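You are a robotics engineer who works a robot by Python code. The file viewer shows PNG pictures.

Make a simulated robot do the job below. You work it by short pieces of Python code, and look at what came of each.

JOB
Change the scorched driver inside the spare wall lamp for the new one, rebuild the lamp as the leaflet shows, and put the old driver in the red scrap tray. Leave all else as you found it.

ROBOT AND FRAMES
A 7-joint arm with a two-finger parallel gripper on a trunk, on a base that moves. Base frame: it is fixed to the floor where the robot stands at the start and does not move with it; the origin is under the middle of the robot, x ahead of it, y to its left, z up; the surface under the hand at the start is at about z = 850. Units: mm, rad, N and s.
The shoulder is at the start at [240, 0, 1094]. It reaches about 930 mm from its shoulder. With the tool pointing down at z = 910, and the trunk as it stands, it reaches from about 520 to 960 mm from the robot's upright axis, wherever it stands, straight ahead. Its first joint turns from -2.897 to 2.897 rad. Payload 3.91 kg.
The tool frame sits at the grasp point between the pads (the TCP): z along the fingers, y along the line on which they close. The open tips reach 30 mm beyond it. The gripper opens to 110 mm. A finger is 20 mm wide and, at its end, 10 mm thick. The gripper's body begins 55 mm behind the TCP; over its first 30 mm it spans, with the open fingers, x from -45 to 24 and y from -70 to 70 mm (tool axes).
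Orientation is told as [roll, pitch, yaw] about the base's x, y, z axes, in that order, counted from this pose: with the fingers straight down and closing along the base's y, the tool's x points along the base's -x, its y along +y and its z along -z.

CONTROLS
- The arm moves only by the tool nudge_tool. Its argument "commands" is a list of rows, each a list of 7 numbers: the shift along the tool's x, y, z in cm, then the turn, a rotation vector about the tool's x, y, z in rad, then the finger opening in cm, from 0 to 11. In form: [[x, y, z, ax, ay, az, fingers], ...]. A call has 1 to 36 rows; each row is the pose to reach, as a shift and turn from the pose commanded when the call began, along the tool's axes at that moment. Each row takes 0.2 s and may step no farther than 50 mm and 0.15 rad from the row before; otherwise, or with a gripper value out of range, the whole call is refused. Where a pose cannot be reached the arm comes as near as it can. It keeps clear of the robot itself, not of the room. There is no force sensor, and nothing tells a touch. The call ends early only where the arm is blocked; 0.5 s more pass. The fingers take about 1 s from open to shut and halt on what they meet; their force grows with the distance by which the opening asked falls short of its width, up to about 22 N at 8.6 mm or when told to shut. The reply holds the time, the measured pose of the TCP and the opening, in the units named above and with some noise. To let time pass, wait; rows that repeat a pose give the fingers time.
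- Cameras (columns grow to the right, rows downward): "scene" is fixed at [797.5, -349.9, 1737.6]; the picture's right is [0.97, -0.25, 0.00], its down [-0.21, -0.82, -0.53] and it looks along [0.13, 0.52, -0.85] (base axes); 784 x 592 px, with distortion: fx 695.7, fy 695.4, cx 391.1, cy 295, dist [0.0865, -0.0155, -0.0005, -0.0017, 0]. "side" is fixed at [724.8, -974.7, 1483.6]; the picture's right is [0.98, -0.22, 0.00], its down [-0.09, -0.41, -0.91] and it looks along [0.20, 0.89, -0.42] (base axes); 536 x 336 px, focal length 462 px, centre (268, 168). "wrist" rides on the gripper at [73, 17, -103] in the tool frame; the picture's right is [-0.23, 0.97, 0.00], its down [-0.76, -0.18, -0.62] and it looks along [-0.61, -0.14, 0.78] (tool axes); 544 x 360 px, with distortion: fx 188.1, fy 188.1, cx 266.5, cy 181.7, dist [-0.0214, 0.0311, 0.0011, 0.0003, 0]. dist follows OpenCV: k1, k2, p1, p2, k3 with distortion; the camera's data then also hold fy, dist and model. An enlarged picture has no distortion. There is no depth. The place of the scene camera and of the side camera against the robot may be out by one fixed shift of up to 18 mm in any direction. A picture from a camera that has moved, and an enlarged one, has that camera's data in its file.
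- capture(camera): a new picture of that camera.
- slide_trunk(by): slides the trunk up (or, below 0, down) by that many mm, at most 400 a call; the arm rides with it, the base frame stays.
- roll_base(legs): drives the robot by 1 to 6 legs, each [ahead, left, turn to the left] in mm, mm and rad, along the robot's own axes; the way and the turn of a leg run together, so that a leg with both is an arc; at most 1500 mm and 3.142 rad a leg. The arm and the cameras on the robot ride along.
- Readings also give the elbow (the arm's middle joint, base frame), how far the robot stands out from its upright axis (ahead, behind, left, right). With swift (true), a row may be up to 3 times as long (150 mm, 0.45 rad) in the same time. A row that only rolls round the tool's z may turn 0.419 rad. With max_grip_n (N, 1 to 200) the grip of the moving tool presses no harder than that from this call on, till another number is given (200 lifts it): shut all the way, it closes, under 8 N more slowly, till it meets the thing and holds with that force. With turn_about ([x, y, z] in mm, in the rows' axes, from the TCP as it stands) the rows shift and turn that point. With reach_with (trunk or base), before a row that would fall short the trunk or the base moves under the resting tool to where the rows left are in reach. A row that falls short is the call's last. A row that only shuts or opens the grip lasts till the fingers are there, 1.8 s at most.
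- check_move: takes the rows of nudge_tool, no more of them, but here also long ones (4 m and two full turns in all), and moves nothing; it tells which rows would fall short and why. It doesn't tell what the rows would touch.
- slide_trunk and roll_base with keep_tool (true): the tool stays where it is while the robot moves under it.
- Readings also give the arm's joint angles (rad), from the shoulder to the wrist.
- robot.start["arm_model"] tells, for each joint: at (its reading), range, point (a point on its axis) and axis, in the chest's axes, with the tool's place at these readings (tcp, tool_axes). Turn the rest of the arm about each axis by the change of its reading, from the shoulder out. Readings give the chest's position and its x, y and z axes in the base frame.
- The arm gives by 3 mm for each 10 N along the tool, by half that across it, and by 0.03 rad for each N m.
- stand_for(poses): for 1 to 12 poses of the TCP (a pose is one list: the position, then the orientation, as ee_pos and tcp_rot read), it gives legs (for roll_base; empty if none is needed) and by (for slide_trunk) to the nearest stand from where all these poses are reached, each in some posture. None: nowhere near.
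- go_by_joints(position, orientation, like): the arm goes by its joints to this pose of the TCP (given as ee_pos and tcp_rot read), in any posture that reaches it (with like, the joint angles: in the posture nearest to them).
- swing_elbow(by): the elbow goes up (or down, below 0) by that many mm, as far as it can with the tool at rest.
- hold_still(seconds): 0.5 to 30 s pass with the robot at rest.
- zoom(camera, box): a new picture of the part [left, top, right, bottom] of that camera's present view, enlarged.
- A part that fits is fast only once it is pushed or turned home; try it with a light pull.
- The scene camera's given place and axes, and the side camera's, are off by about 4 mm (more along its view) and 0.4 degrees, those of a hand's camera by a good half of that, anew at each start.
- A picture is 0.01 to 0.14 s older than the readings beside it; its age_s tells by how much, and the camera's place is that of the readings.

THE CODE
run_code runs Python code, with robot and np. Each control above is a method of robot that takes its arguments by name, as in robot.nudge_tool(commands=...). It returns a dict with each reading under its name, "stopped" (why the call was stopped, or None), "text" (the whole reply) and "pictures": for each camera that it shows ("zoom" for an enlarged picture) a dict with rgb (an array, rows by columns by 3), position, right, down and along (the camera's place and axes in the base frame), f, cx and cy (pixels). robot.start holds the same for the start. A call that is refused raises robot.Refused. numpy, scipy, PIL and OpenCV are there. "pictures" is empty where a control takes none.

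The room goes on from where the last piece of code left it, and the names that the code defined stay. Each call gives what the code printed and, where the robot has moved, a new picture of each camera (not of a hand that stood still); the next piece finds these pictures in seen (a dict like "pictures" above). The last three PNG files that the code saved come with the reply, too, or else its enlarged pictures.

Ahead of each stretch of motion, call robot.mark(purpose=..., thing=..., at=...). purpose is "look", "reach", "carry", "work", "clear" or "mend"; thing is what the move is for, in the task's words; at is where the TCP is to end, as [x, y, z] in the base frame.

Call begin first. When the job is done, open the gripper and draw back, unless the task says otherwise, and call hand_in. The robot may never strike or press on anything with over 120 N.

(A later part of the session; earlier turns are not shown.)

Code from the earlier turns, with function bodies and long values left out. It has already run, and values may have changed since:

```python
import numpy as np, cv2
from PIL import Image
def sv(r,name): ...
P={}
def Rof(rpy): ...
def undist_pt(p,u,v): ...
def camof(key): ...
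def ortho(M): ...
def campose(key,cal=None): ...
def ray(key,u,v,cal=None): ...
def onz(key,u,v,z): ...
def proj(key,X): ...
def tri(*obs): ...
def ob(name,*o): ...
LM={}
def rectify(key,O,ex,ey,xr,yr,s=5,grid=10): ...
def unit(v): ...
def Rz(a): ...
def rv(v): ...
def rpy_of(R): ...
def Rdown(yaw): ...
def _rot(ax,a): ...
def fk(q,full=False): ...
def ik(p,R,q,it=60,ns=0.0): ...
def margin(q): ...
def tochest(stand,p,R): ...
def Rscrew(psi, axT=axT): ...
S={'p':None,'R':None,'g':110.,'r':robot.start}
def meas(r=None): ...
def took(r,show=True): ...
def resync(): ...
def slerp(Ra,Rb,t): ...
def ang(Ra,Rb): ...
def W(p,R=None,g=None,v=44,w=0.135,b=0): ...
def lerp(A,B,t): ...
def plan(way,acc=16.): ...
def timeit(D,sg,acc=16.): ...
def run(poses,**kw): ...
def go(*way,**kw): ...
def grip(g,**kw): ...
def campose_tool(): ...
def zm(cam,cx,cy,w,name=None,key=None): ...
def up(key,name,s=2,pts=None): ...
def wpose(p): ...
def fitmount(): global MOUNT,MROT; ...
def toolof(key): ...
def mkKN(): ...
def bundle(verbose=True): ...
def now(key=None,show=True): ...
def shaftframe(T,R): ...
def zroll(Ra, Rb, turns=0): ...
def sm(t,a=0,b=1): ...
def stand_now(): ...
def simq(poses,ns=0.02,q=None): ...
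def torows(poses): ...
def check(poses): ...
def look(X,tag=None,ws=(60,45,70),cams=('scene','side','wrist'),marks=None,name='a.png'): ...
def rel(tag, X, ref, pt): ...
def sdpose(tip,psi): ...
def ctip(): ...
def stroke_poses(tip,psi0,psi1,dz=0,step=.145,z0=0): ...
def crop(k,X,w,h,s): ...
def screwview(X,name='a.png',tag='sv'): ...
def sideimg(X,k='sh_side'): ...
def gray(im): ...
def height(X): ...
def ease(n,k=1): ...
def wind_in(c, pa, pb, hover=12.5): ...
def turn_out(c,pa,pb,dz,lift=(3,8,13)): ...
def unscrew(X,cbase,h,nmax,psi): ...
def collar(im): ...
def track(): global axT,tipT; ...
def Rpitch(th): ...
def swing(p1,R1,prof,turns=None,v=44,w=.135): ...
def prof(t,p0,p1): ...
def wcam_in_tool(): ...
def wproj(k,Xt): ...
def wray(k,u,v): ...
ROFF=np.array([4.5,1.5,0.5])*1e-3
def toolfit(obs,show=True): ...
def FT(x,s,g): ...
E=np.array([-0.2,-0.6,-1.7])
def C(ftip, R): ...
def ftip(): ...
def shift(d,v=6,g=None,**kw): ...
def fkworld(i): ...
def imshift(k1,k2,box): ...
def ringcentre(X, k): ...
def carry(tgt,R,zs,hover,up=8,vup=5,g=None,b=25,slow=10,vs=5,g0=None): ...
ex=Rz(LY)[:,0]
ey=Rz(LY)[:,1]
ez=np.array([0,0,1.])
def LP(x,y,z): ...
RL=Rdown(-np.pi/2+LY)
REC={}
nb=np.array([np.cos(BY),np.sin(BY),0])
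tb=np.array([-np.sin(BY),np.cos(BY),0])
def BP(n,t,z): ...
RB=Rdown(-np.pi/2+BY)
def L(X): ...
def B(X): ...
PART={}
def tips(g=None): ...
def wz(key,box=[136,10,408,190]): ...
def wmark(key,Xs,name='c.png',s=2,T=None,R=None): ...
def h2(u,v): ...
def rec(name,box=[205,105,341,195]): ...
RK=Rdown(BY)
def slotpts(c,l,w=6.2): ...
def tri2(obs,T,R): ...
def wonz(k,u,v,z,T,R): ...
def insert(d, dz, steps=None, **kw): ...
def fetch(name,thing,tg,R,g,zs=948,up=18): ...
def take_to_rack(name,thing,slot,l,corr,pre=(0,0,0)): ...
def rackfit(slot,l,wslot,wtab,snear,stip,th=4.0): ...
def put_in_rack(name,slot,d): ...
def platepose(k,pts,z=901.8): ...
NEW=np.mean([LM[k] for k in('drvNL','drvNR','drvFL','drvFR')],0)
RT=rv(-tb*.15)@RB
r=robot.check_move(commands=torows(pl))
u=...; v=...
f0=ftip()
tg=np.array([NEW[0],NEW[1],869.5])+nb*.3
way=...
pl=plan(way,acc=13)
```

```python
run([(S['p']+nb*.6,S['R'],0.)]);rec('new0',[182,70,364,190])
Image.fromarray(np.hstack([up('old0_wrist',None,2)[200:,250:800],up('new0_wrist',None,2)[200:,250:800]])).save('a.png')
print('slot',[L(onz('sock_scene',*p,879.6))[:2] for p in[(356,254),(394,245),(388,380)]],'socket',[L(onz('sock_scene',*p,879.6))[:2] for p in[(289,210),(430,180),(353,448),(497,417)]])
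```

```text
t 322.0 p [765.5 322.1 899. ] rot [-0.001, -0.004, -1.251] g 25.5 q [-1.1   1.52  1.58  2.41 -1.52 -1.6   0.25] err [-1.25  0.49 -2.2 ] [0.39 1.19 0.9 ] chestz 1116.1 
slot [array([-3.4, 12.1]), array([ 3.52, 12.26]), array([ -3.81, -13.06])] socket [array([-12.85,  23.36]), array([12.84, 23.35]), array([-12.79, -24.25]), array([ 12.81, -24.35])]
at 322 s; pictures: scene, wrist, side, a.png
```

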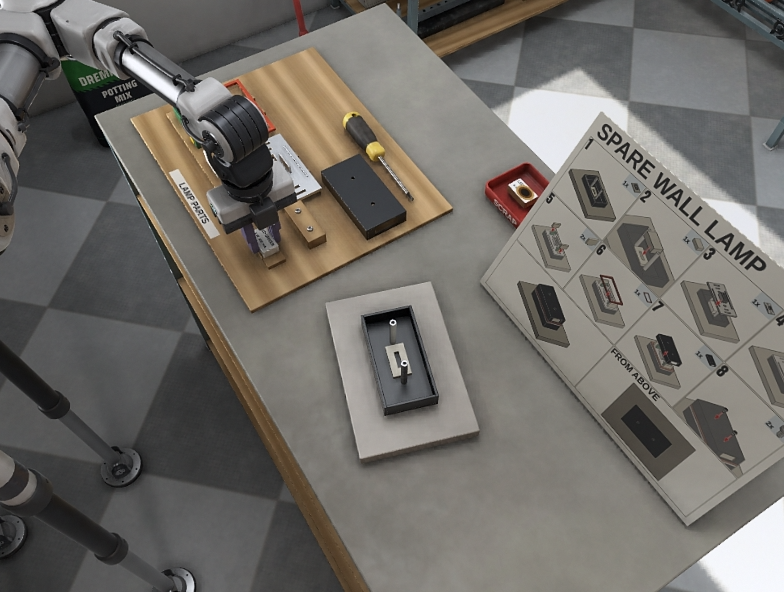

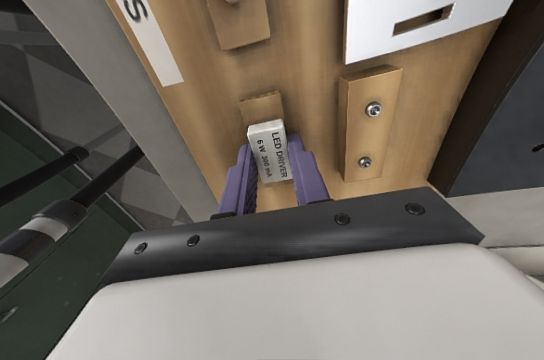

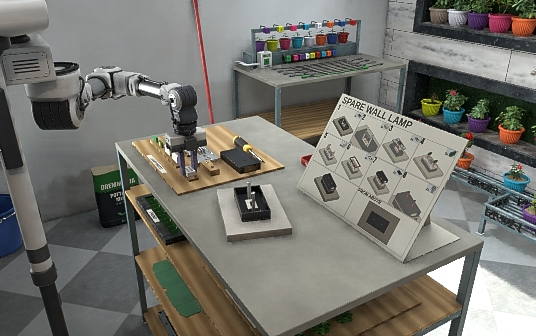

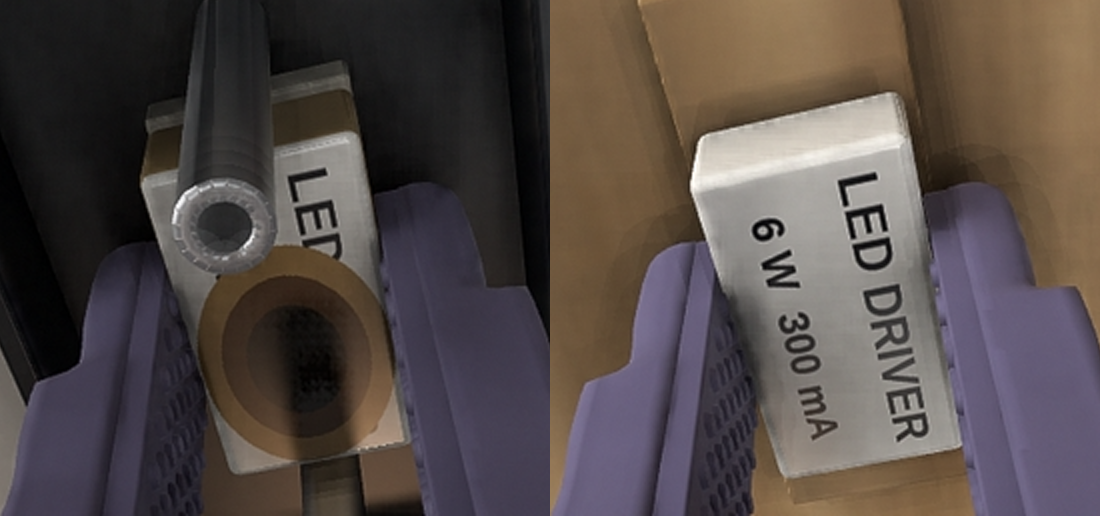

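```python
def ft_of(name):
    p,R,g=REC[name];return p+E+rv(ROFF)@R@[0,0,30]
tg=ft_of('old0')+[0,0.4,0]
robot.mark(purpose='carry',thing='new driver to its socket',at=C(tg,RL)[0].tolist())
pl=carry(tg,RL,962,9,up=9,vup=3,slow=22,vs=7,b=16);print(np.array([L(p+R@[0,0,30]) for p,R,g in pl])[-10:])
run(pl)
SOCK=[LP(x,y,879.6) for x in(-12.85,12.85) for y in(23.35,-24.3)]
wmark(wz('d_wrist',[205,80,341,170]),[PART['postF']]+SOCK,s=2)
u,v=proj('side0',LP(0,0,895));zm('side',u,v,50,None,'r_side');up('r_side','b.png',2,tips()+SOCK);
```

```text
[[-60.69 101.3  963.7 ]
 [-38.37  64.52 963.7 ]
 [-18.04  31.02 963.7 ]
 [ -4.08   8.01 960.65]
 [  0.13   1.07 940.46]
 [  0.13   1.07 921.28]
 [  0.13   1.07 912.83]
 [  0.13   1.07 905.99]
 [  0.13   1.07 899.14]
 [  0.13   1.07 894.2 ]]
t 326.5 p [911.5  74.  922. ] rot [0.002, -0.001, -1.581] g 25.5 q [-0.22  1.62  1.57  1.82 -1.61 -1.56  0.3 ] err [-1.1  -0.06 -2.2 ] [ 3.47 -0.48  3.3 ] chestz 1111.9
at 326 s; pictures: scene, wrist, side, c.png, b.png
```

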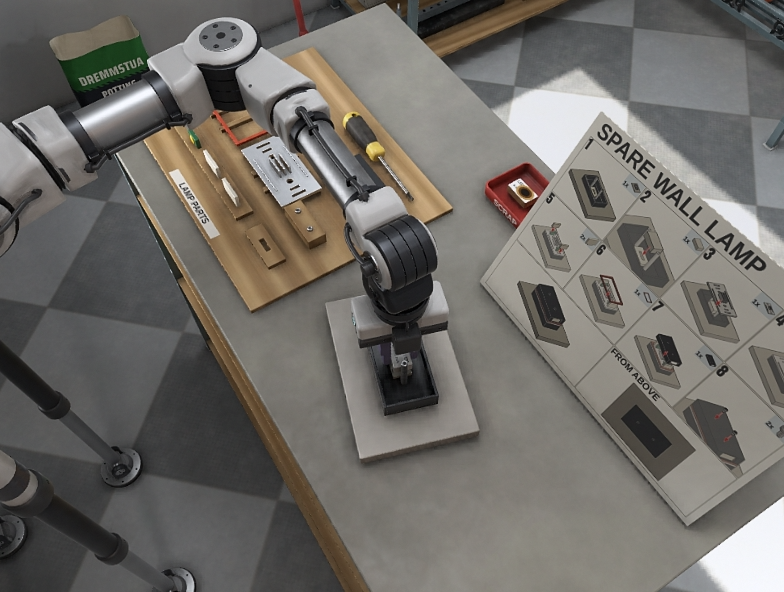

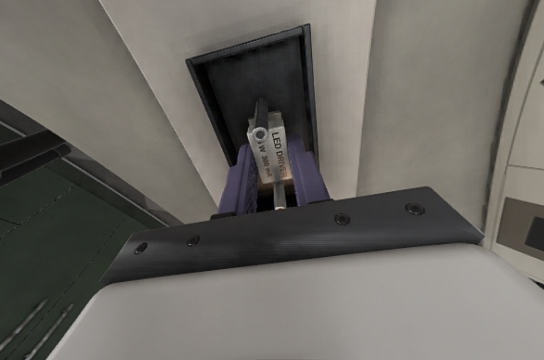

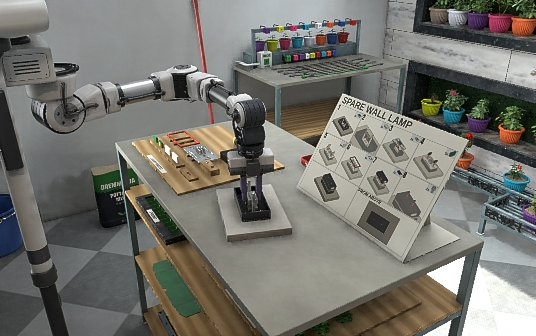

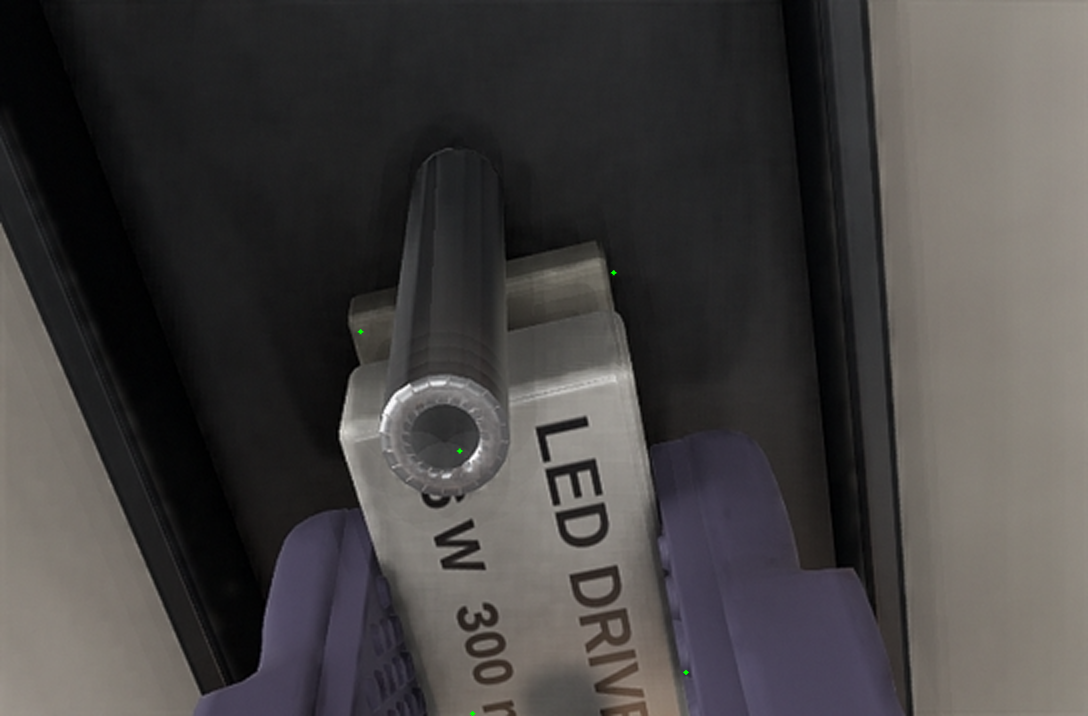

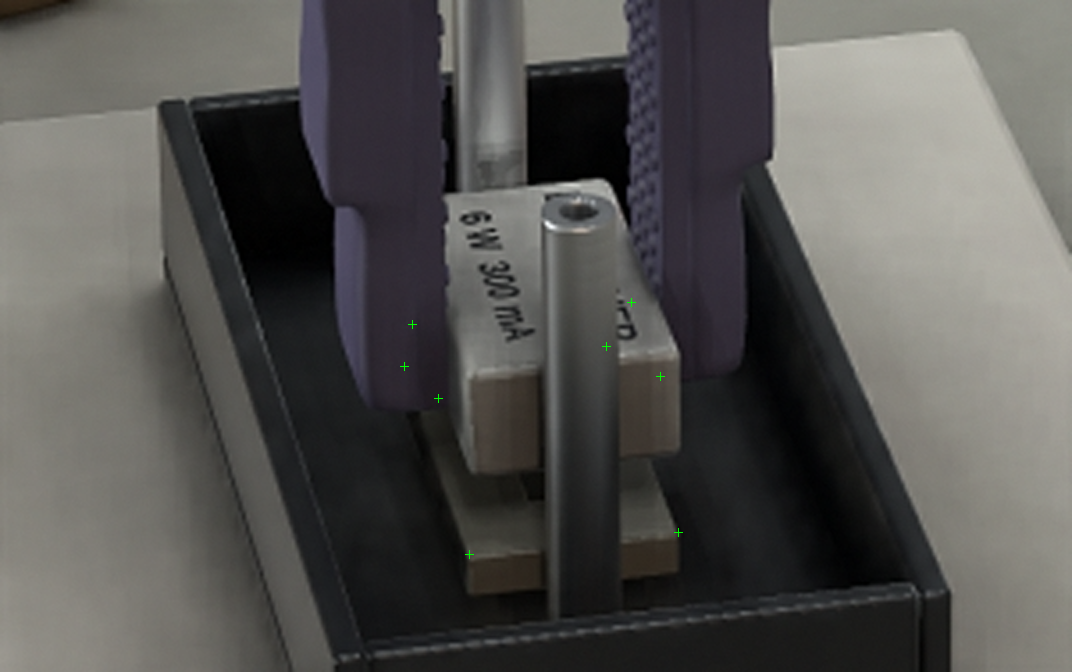

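```python
g=25.4
SOCK=[LP(x,y,879.3) for x in(-12.85,12.85) for y in(23.5,-24.15)]
T,R=toolfit([('r_side',*h2(447,408),FT(-1,-1,g)),('d_wrist',*h2(444,436),PART['postF']),('d_wrist',*h2(348,319),SOCK[0]),('d_wrist',*h2(604,262),SOCK[2])])
X,e=tri2([('d_wrist',*h2(633,371)),('r_side',*h2(607,180))],T,R);print(L(X),e)
z=X[2];c=[wonz('d_wrist',*h2(339,434),z,T,R),wonz('d_wrist',*h2(633,371),z,T,R),onz('r_side',*h2(467,376),z),onz('r_side',*h2(680,354),z)]
print([L(x) for x in c]);print(L(np.mean(c,0)),L(T+R@[0,0,30]))
```

```text
fit err [ 0.54 -2.01 -2.36] [5.61 1.41 1.39] tip err [ 0.5  -1.84 -2.36] res [-0.1 -0.  -0.   0.2  0.   0.1 -0.1 -0.2]
[ 13.3   22.08 903.74] [0.34, 0.34]
[array([-12.21,  22.23, 903.74]), array([ 13.63,  22.02, 903.74]), array([-12.61, -23.7 , 903.74]), array([ 13.39, -23.62, 903.74])]
[  0.55  -0.77 903.74] [  0.66  -0.76 891.84]
at 326 s; pictures: none, as the robot has not moved
```

```python
robot.mark(purpose='work',thing='new driver: push it home',at=(S['p']+[0,0,-9.3]).tolist())
insert(-.55*ex+.4*ey,9.25+3.6)
rec('new1',[182,70,364,190]);u,v=proj('side0',LP(0,0,895));zm('side',u,v,60,None,'new1_side')
Image.fromarray(np.vstack([np.hstack([P['old0_wrist']['rgb'][:336,:536],P['new1_wrist']['rgb'][:336,:536]]),np.hstack([P['old0_side']['rgb'],P['new1_side']['rgb']])])).save('a.png')
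Image.fromarray(np.hstack([up('old0_side',None,4)[500:1150,800:1400],up('new1_side',None,4)[500:1150,800:1400]])).save('b.png')
```

```text
t 328.1 p [911.6  74.1 913.1] rot [0.004, -0.001, -1.581] g 25.5 q [-0.22  1.6   1.58  1.82 -1.59 -1.55  0.29] err [-0.45 -0.37  1.75] [ 3.45 -2.48  3.31] chestz 1111.9
at 328 s; pictures: scene, wrist, side, a.png, b.png
```

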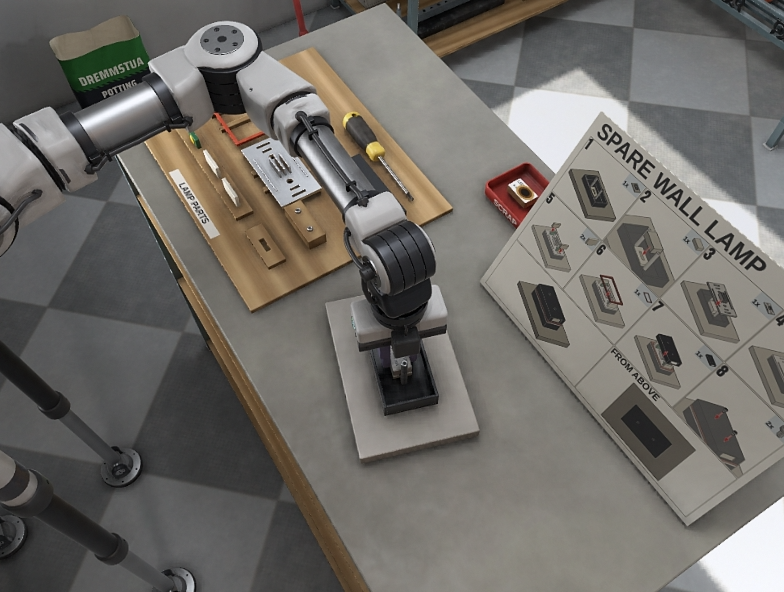

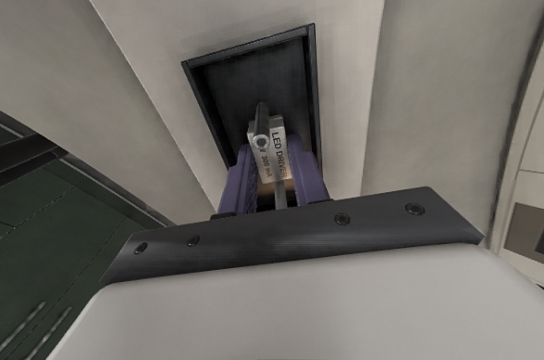

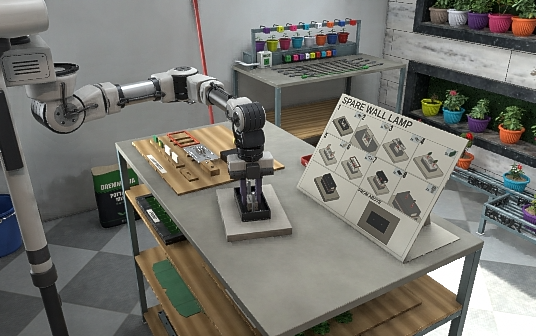

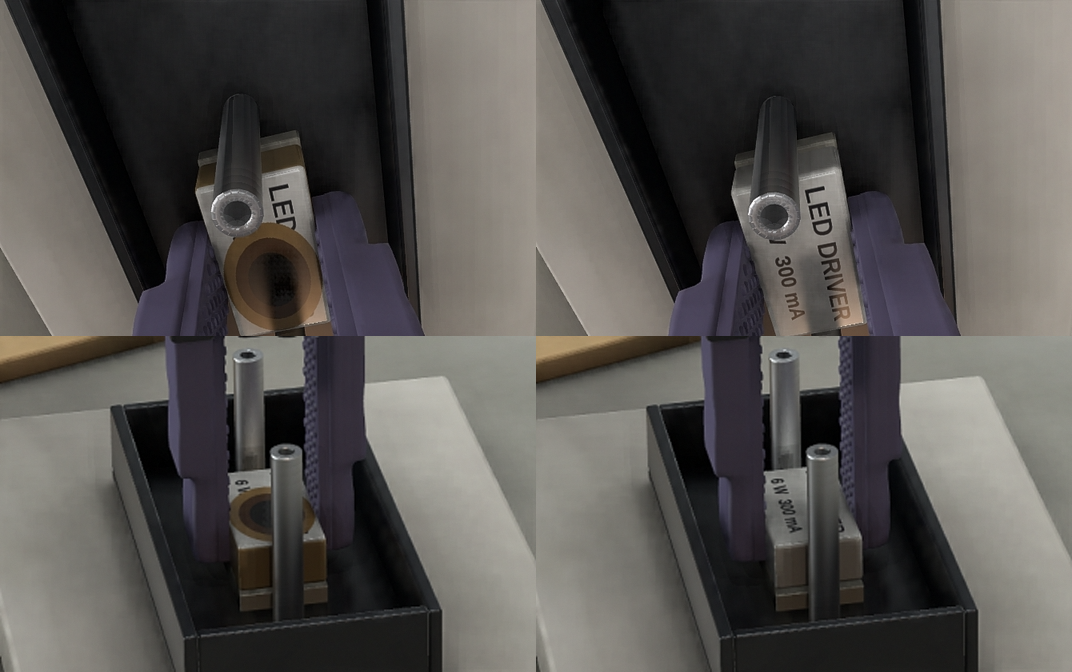

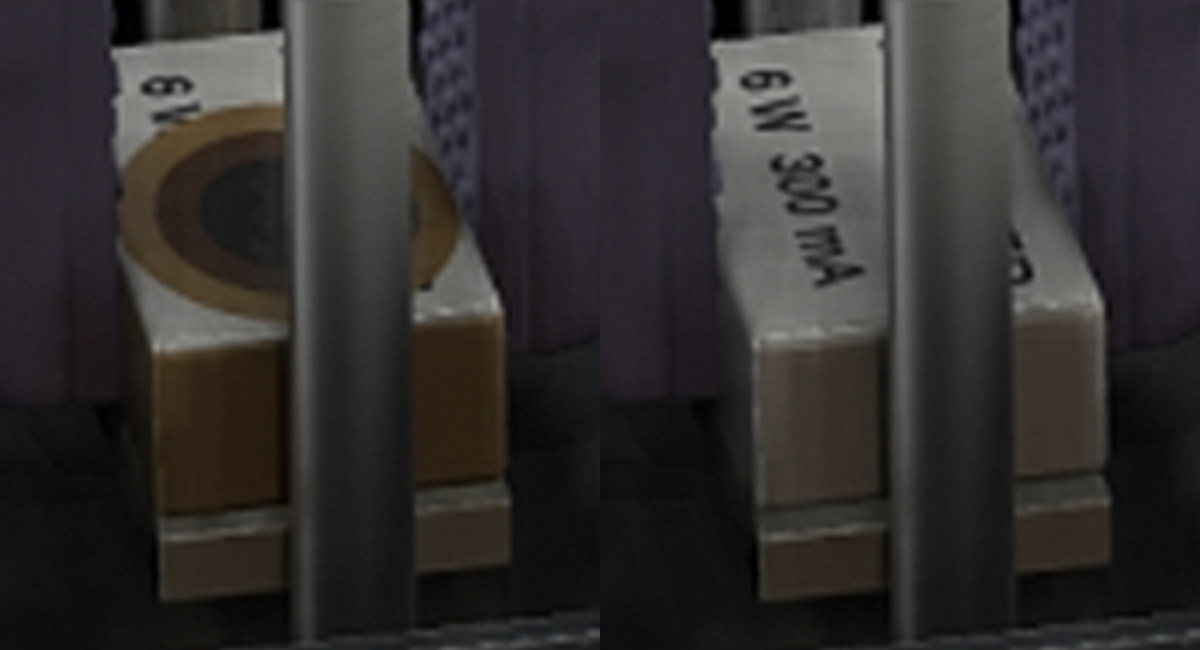

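```python
go(W(S['p']+[0,0,-3.5],S['R'],v=1.5))
rec('new2',[182,70,364,190]);u,v=proj('side0',LP(0,0,895));zm('side',u,v,60,None,'new2_side')
print(imshift('new1_side','new2_side',(236,195,270,250)),imshift('new1_side','new2_side',(236,135,268,200)),imshift('new1_side','new2_side',(185,160,228,230)))
Image.fromarray(np.hstack([up(k,None,4)[500:1150,880:1340] for k in('old0_side','new1_side','new2_side')])).save('b.png')
```

```text
t 328.9 p [911.5  74.2 912.6] rot [0.004, -0.003, -1.579] g 25.5 q [-0.22  1.6   1.58  1.82 -1.59 -1.55  0.29] err [-0.55 -0.27  4.75] [ 1.45 -2.46  5.31] chestz 1110.7 
(array([-0.13,  1.32], dtype=float32), 0.99) (array([-0.33,  1.48], dtype=float32), 0.99) (array([-0.12,  1.09], dtype=float32), 1.0)
at 329 s; pictures: scene, wrist, side, b.png
```

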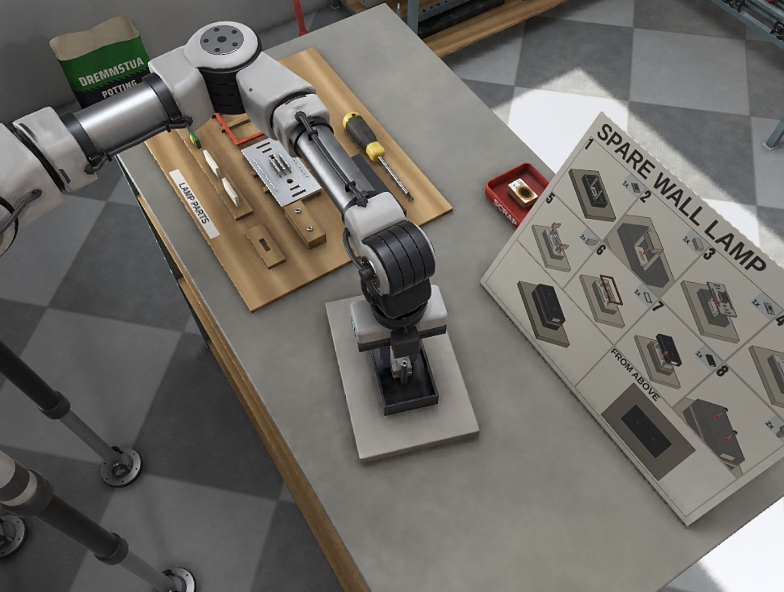

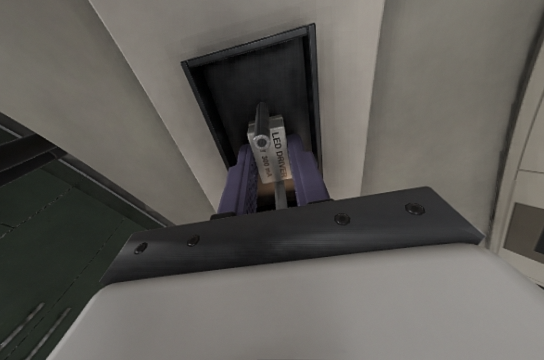

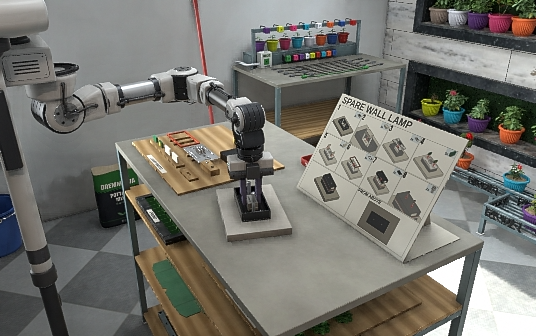

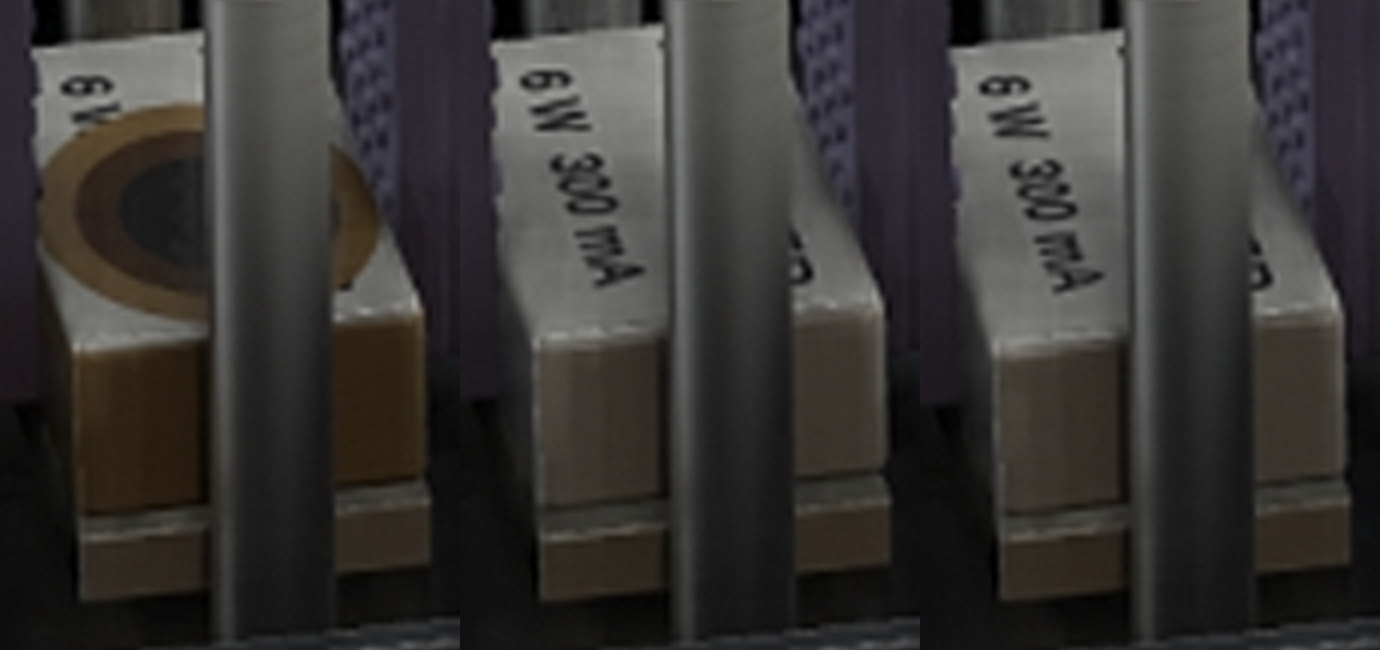

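```python
robot.mark(purpose='work',thing='new driver: try it with a light pull',at=(S['p']+[0,0,8]).tolist())
go(W(S['p']+[0,0,6.7+1.5],S['R'],v=3))
u,v=proj('side0',LP(0,0,895));zm('side',u,v,60,None,'new3_side')
print(imshift('new2_side','new3_side',(236,195,270,250)),imshift('new2_side','new3_side',(236,135,268,200)),imshift('new2_side','new3_side',(185,160,228,230)))
Image.fromarray(np.hstack([up(k,None,2)[250:575,440:670] for k in('old0_side','new2_side','new3_side')])).save('b.png')
```

```text
t 329.9 p [911.6  74.1 912.6] rot [0.003, 0.0, -1.579] g 25.5 q [-0.22  1.6   1.58  1.82 -1.59 -1.55  0.29] err [-0.45 -0.37 -3.45] [ 4.46 -1.49  5.3 ] chestz 1112.6 
(array([0.26, 0.25], dtype=float32), 1.0) (array([ 0.36, -0.03], dtype=float32), 0.99) (array([ 0.17, -0.26], dtype=float32), 1.0)
at 330 s; pictures: scene, wrist, side, b.png
```

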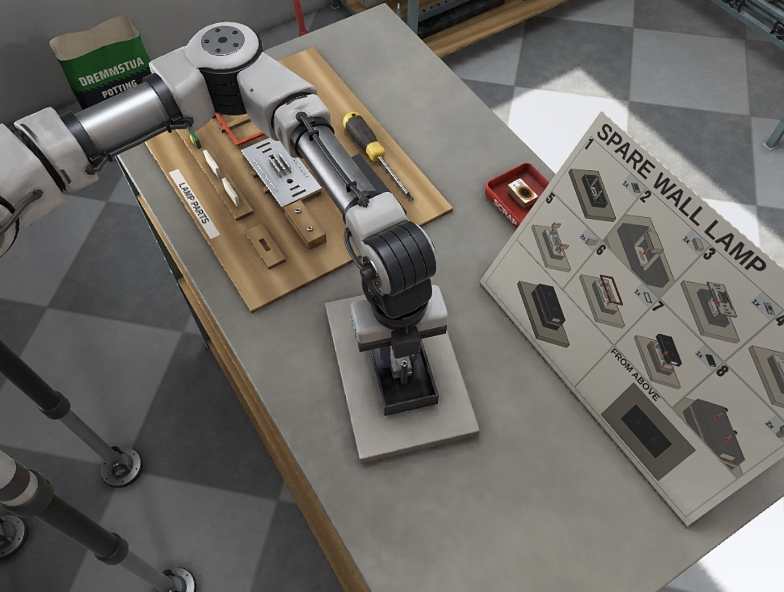

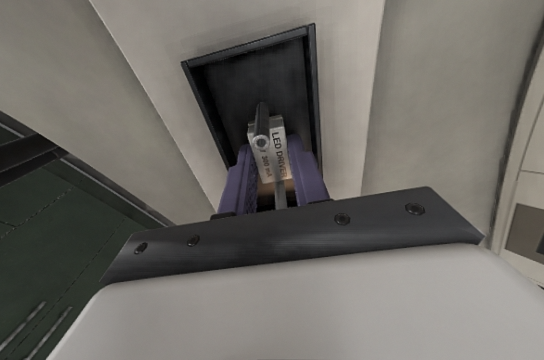

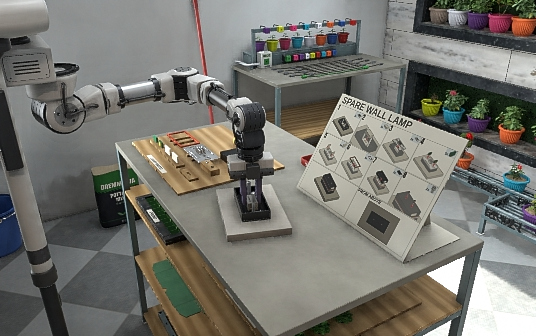

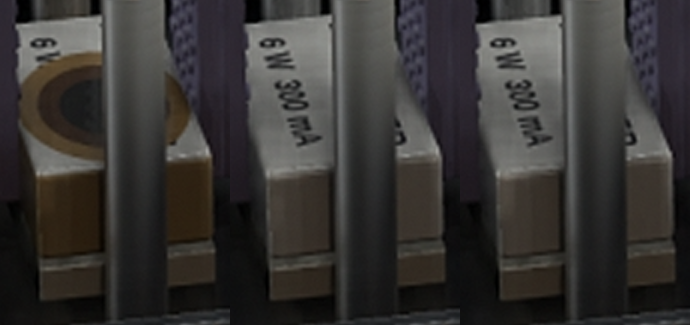

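```python
robot.mark(purpose='clear',thing='new driver',at=(S['p']+[0,0,60]).tolist())
grip(34)
tg=ft_of('plate1')+[0,0,.3]
robot.mark(purpose='reach',thing='plate',at=C(tg,RB)[0].tolist())
pl=carry(tg,RB,955,0,up=20,vup=14,slow=10,vs=6,b=18);print(np.array([L(p+R@[0,0,30]) for p,R,g in pl])[:6])
run(pl)
rec('t',[136,10,408,190]);print(imshift('plate1_wrist','t_wrist',(180,70,280,170)))
u,v=proj('scene0',LP(0,0,895));zm('scene',u,v,130,None,'drv2_scene')
print('driver vs old',imshift('drv_scene','drv2_scene',(305,195,430,255)),imshift('drv_scene','drv2_scene',(350,385,405,450)))
Image.fromarray(np.hstack([P['drv_scene']['rgb'][:,200:600],P['drv2_scene']['rgb'][:,200:600]])).save('a.png')
```

```text
t 330.9 p [911.1  74.6 914. ] rot [0.005, 0.0, -1.579] g 34.1 q [-0.22  1.6   1.57  1.82 -1.59 -1.56  0.29] err [-0.95  0.13 -2.05] [ 4.44 -3.49  5.31] chestz 1112.9 
[[ -0.42   1.47 892.24]
 [ -0.42   1.47 905.82]
 [ -0.42   1.47 925.45]
 [ -1.8    6.72 953.04]
 [-11.32  42.9  956.7 ]
 [-22.25  84.4  956.7 ]]
t 335.1 p [813.7 463.1 907.6] rot [0.002, -0.001, -1.249] g 34.1 q [-1.25  1.48  1.55  2.1  -1.5  -1.63  0.72] err [-1.47  0.23 -1.2 ] [ 4.18 -0.71  2.91] chestz 1125.8 
(array([ 2.72, -1.68], dtype=float32), 0.99)
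driver vs old (array([-0.79, -0.52], dtype=float32), 0.99) (array([-0.68, -0.1 ], dtype=float32), 0.99)
at 335 s; pictures: scene, wrist, side, a.png
```

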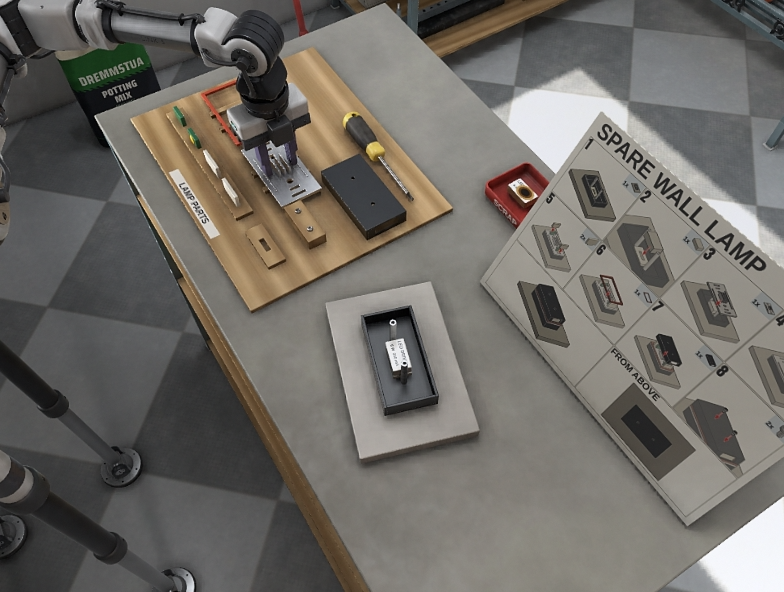

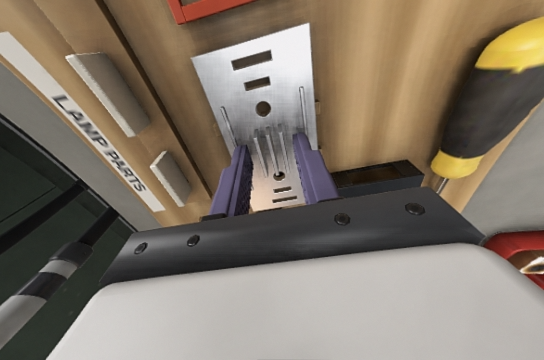

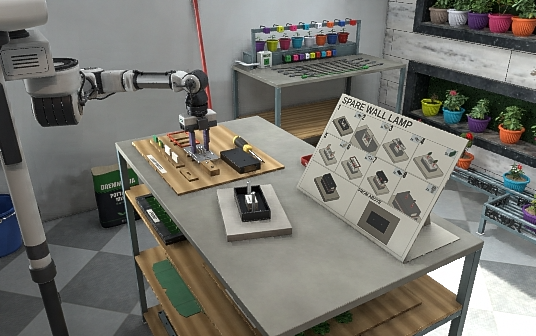

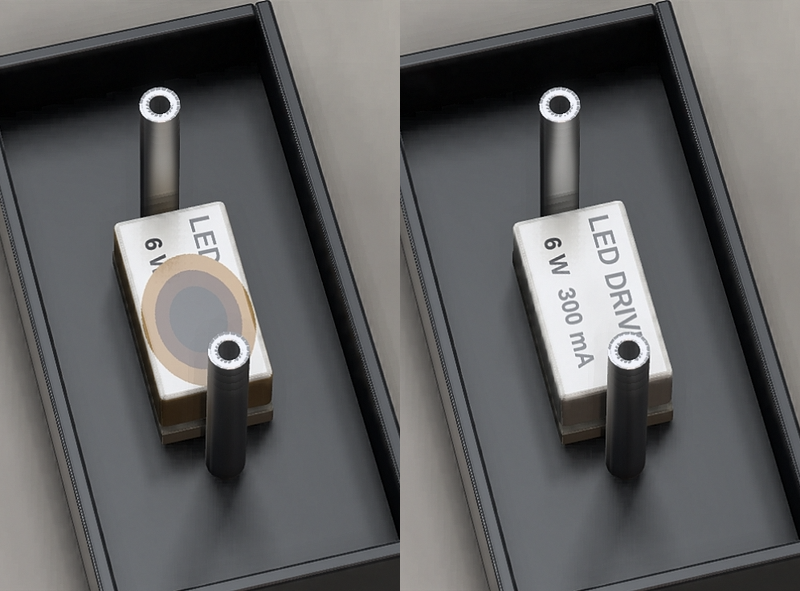

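```python
run([(S['p']+nb*.7+tb*.3,S['R'],0.)]);rec('plate2',[136,10,408,190]);print(imshift('plate0_wrist','plate2_wrist',(180,70,280,170)),imshift('plate0_wrist','plate2_wrist',(225,225,305,330)))
tg=ft_of('plate0')+ey*0.6
robot.mark(purpose='carry',thing='plate onto the posts',at=C(tg,RL)[0].tolist())
run(carry(tg,RL,960,36.5,up=5,vup=5,slow=8,vs=5,b=20))
HOL=[LP(0,y,938.3) for y in(30.74,-31.54)]
wmark(wz('d_wrist',[170,15,352,135]),[PART['postF']]+HOL+[LP(x,71.2,938.3) for x in(-36.5,36.5)],s=2)
u,v=proj('side0',LP(0,0,930));zm('side',u,v,62,None,'r_side');up('r_side','b.png',2,HOL+[LP(x,y,938.3) for x in(-36.5,36.5) for y in(71.2,-72)]);
```

```text
t 336.1 p [813.7 463.1 907.6] rot [0.004, -0.001, -1.249] g 20.8 q [-1.25  1.48  1.55  2.1  -1.5  -1.63  0.72] err [-2.04 -0.28 -1.2 ] [ 4.81 -2.61  2.91] chestz 1125.8 
(array([ 0.38, -0.93], dtype=float32), 0.99) (array([0.85, 0.13], dtype=float32), 0.65)
t 340.0 p [910.4  73.4 973.5] rot [0.002, 0.0, -1.582] g 20.8 q [-0.22  1.64  1.49  1.81 -1.66 -1.64  0.3 ] err [-1.91 -0.25 -1.  ] [ 4.47 -0.5   2.3 ] chestz 1124.5
at 340 s; pictures: scene, wrist, side, c.png, b.png
```

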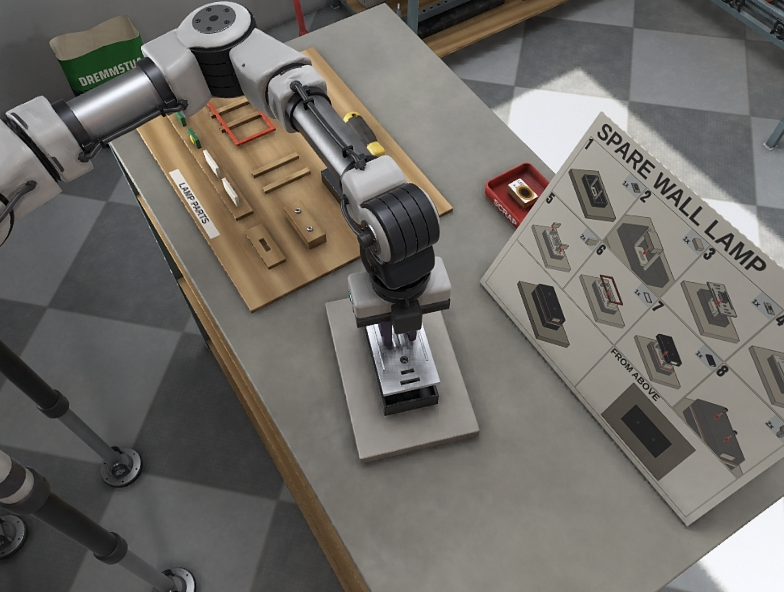

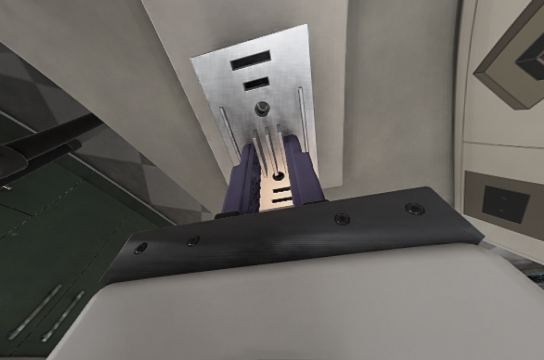

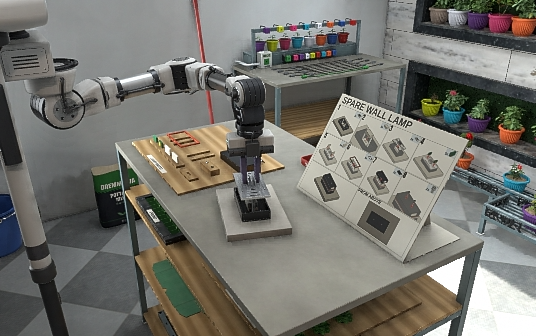

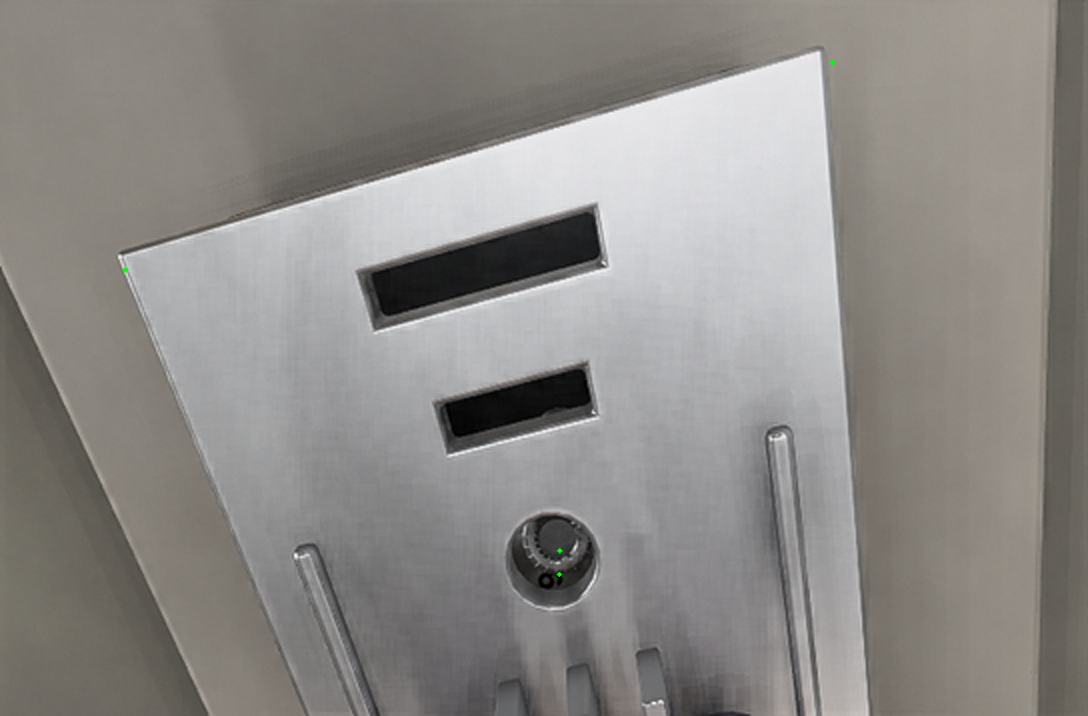

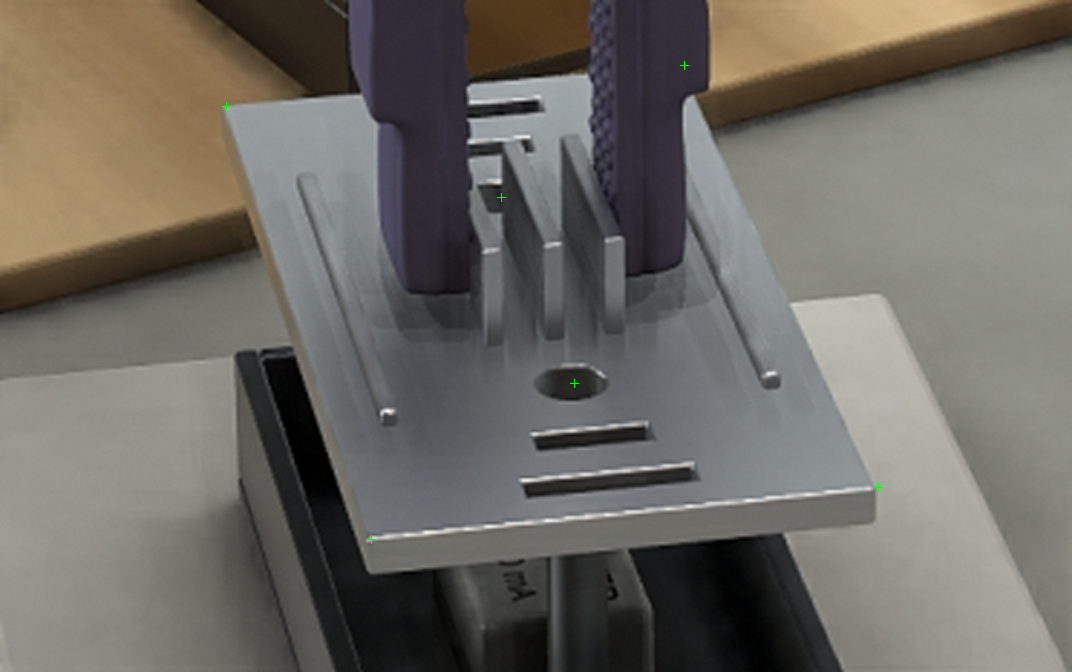

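```python
u,v=proj('scene0',LP(0,-45,938));zm('scene',u,v,90,None,'r_scene');up('r_scene','a.png',1,HOL+[PART['postN']]+[LP(x,-72,938.3) for x in(-36.5,36.5)])
T,R=S['p']+E,rv(ROFF)@S['R']
print(L(wonz('d_wrist',*h2(553,559),938.3,T,R))-L(wonz('d_wrist',*h2(558,535),929,T,R)))
print([proj('r_scene',X) for X in [HOL[1]]+[LP(x,-72,938.3) for x in(-36.5,36.5)]])
```

```text
[-0.51  0.03  9.3 ]
[array([369.4, 213.9]), array([190.09, 515.7 ]), array([684.59, 405.98])]
at 340 s; pictures: a.png
```

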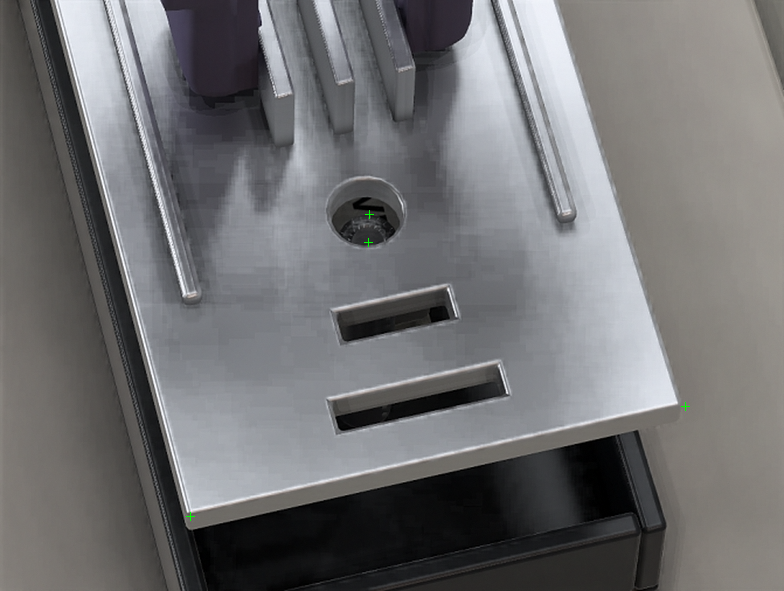

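```python
def moved(key0,X,w,box,key1='t_side'):
    u,v=proj('side0',X);zm('side',u,v,w,None,key1);sh,sc=imshift(key0,key1,box)
    sc_mm=(proj(key0,X-[0,0,1.])-proj(key0,X))[1];return sh[1]/sc_mm,sh[0]/sc_mm,sc
insert(.5*ex-.15*ey,8.)
d=moved('r_side',LP(0,0,930),62,(250,200,360,260));print(d)
assert d[0]>7
go(W(S['p']+[0,0,-24],S['R'],v=7),W(S['p']+[0,0,-30.5],S['R'],v=3))
rec('plate3',[136,10,408,190])
u,v=proj('side0',LP(0,-71,900));zm('side',u,v,60,None,'t_side')
Image.fromarray(np.vstack([rectify(k,LP(0,-71.3,0),ex,ez,(-45,45),(885,912),s=9,grid=5) for k in('nf_side','t_side')])).save('a.png')
Image.fromarray(np.hstack([P['plate0_wrist']['rgb'],P['plate3_wrist']['rgb']])).save('b.png')
```

```text
t 341.3 p [911.4  74.9 963.7] rot [0.0, 0.0, -1.582] g 20.8 q [-0.22  1.62  1.5   1.81 -1.64 -1.63  0.3 ] err [-1.41  1.41 -2.8 ] [4.5 1.5 2.3] chestz 1124.5 
(np.float64(9.19838150899077), np.float64(0.9794195177739958), 0.98)
t 343.1 p [912.1  72.2 936.7] rot [0.004, -0.002, -1.582] g 20.8 q [-0.22  1.58  1.55  1.82 -1.59 -1.59  0.29] err [-0.71 -1.29  0.7 ] [ 2.45 -2.47  2.31] chestz 1128.9
at 343 s; pictures: scene, wrist, side, a.png, b.png
```

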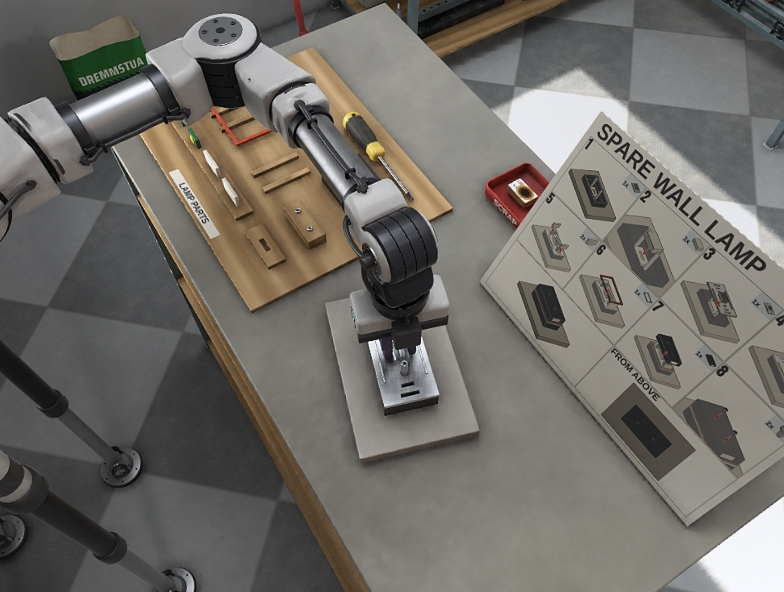

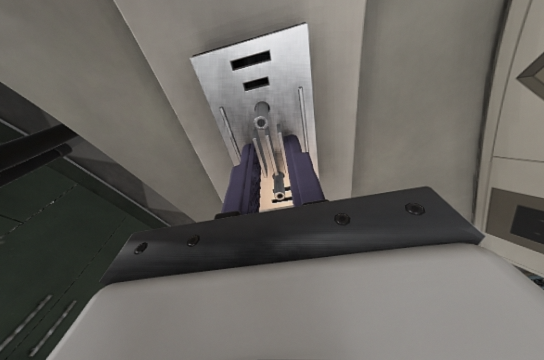

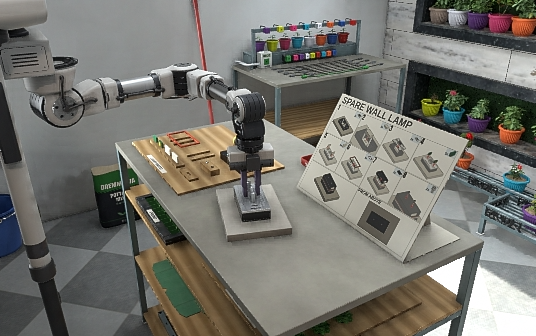

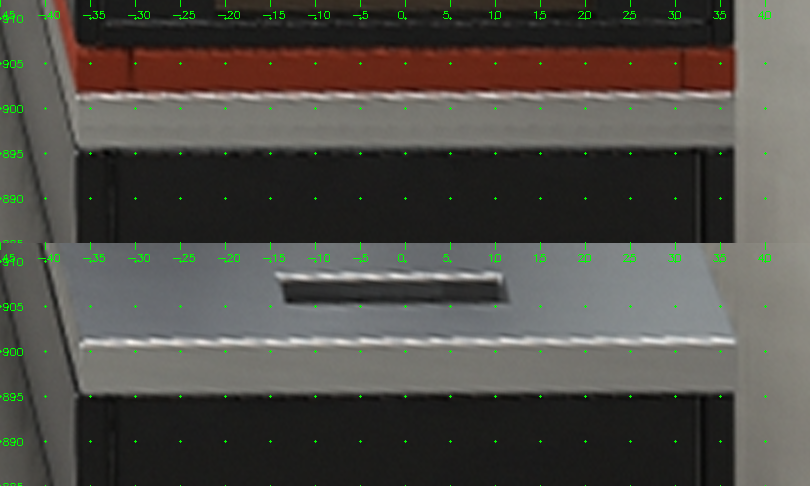

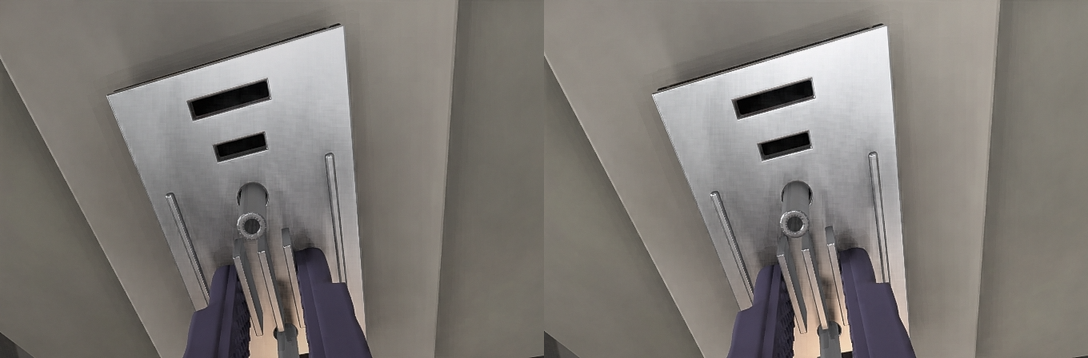

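```python
p1=S['p']+ex*-.3+ey*.7+[0,0,2.3]
run([(p1,S['R'],0.)])
robot.mark(purpose='clear',thing='plate',at=(S['p']+[0,0,40]).tolist())
grip(32)
def refetch(name,thing,R,g,zs=950,up=18):
    tg=ft_of(name+'1')+[0,0,.2]
    robot.mark(purpose='reach',thing=thing,at=C(tg,R)[0].tolist())
    run(carry(tg,R,zs,0,up=up,vup=16,slow=10,vs=6,b=16,g=g))
refetch('ledF','far LED board',RK,42)
rec('t');print(imshift('ledF1_wrist','t_wrist',(205,150,335,245)))
u,v=proj('scene0',LP(0,0,905));zm('scene',u,v,160,None,'plate2_scene')
print('plate vs before lifting',imshift('plate_scene','plate2_scene',(280,85,400,140)),imshift('plate_scene','plate2_scene',(385,435,515,535)))
Image.fromarray(np.hstack([P['ledF1_wrist']['rgb'],P['t_wrist']['rgb']])).save('a.png')
```

```text
t 343.5 p [911.1  73.2 936.6] rot [0.004, -0.002, -1.582] g 20.8 q [-0.22  1.58  1.55  1.82 -1.59 -1.59  0.29] err [-1.41 -1.   -1.7 ] [ 2.45 -2.47  2.31] chestz 1127.8 
t 344.3 p [911.1  73.4 936.5] rot [0.004, -0.002, -1.582] g 31.7 q [-0.22  1.58  1.55  1.82 -1.59 -1.59  0.29] err [-1.41 -0.8  -1.8 ] [ 2.45 -2.47  2.31] chestz 1127.9 
t 350.1 p [684.9 559.7 900.8] rot [-0.008, 0.0, 0.314] g 41.6 q [-1.71  1.5   1.59  2.22 -1.51 -1.59 -0.51] err [-2.44  0.73 -1.88] [-3.1 -1.  -4.9] chestz 1124.1 
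(array([1.6 , 6.77], dtype=float32), 0.99)
plate vs before lifting (array([-3.63, -2.26], dtype=float32), 1.0) (array([-2.46, -3.05], dtype=float32), 1.0)
at 350 s; pictures: scene, wrist, side, a.png
```

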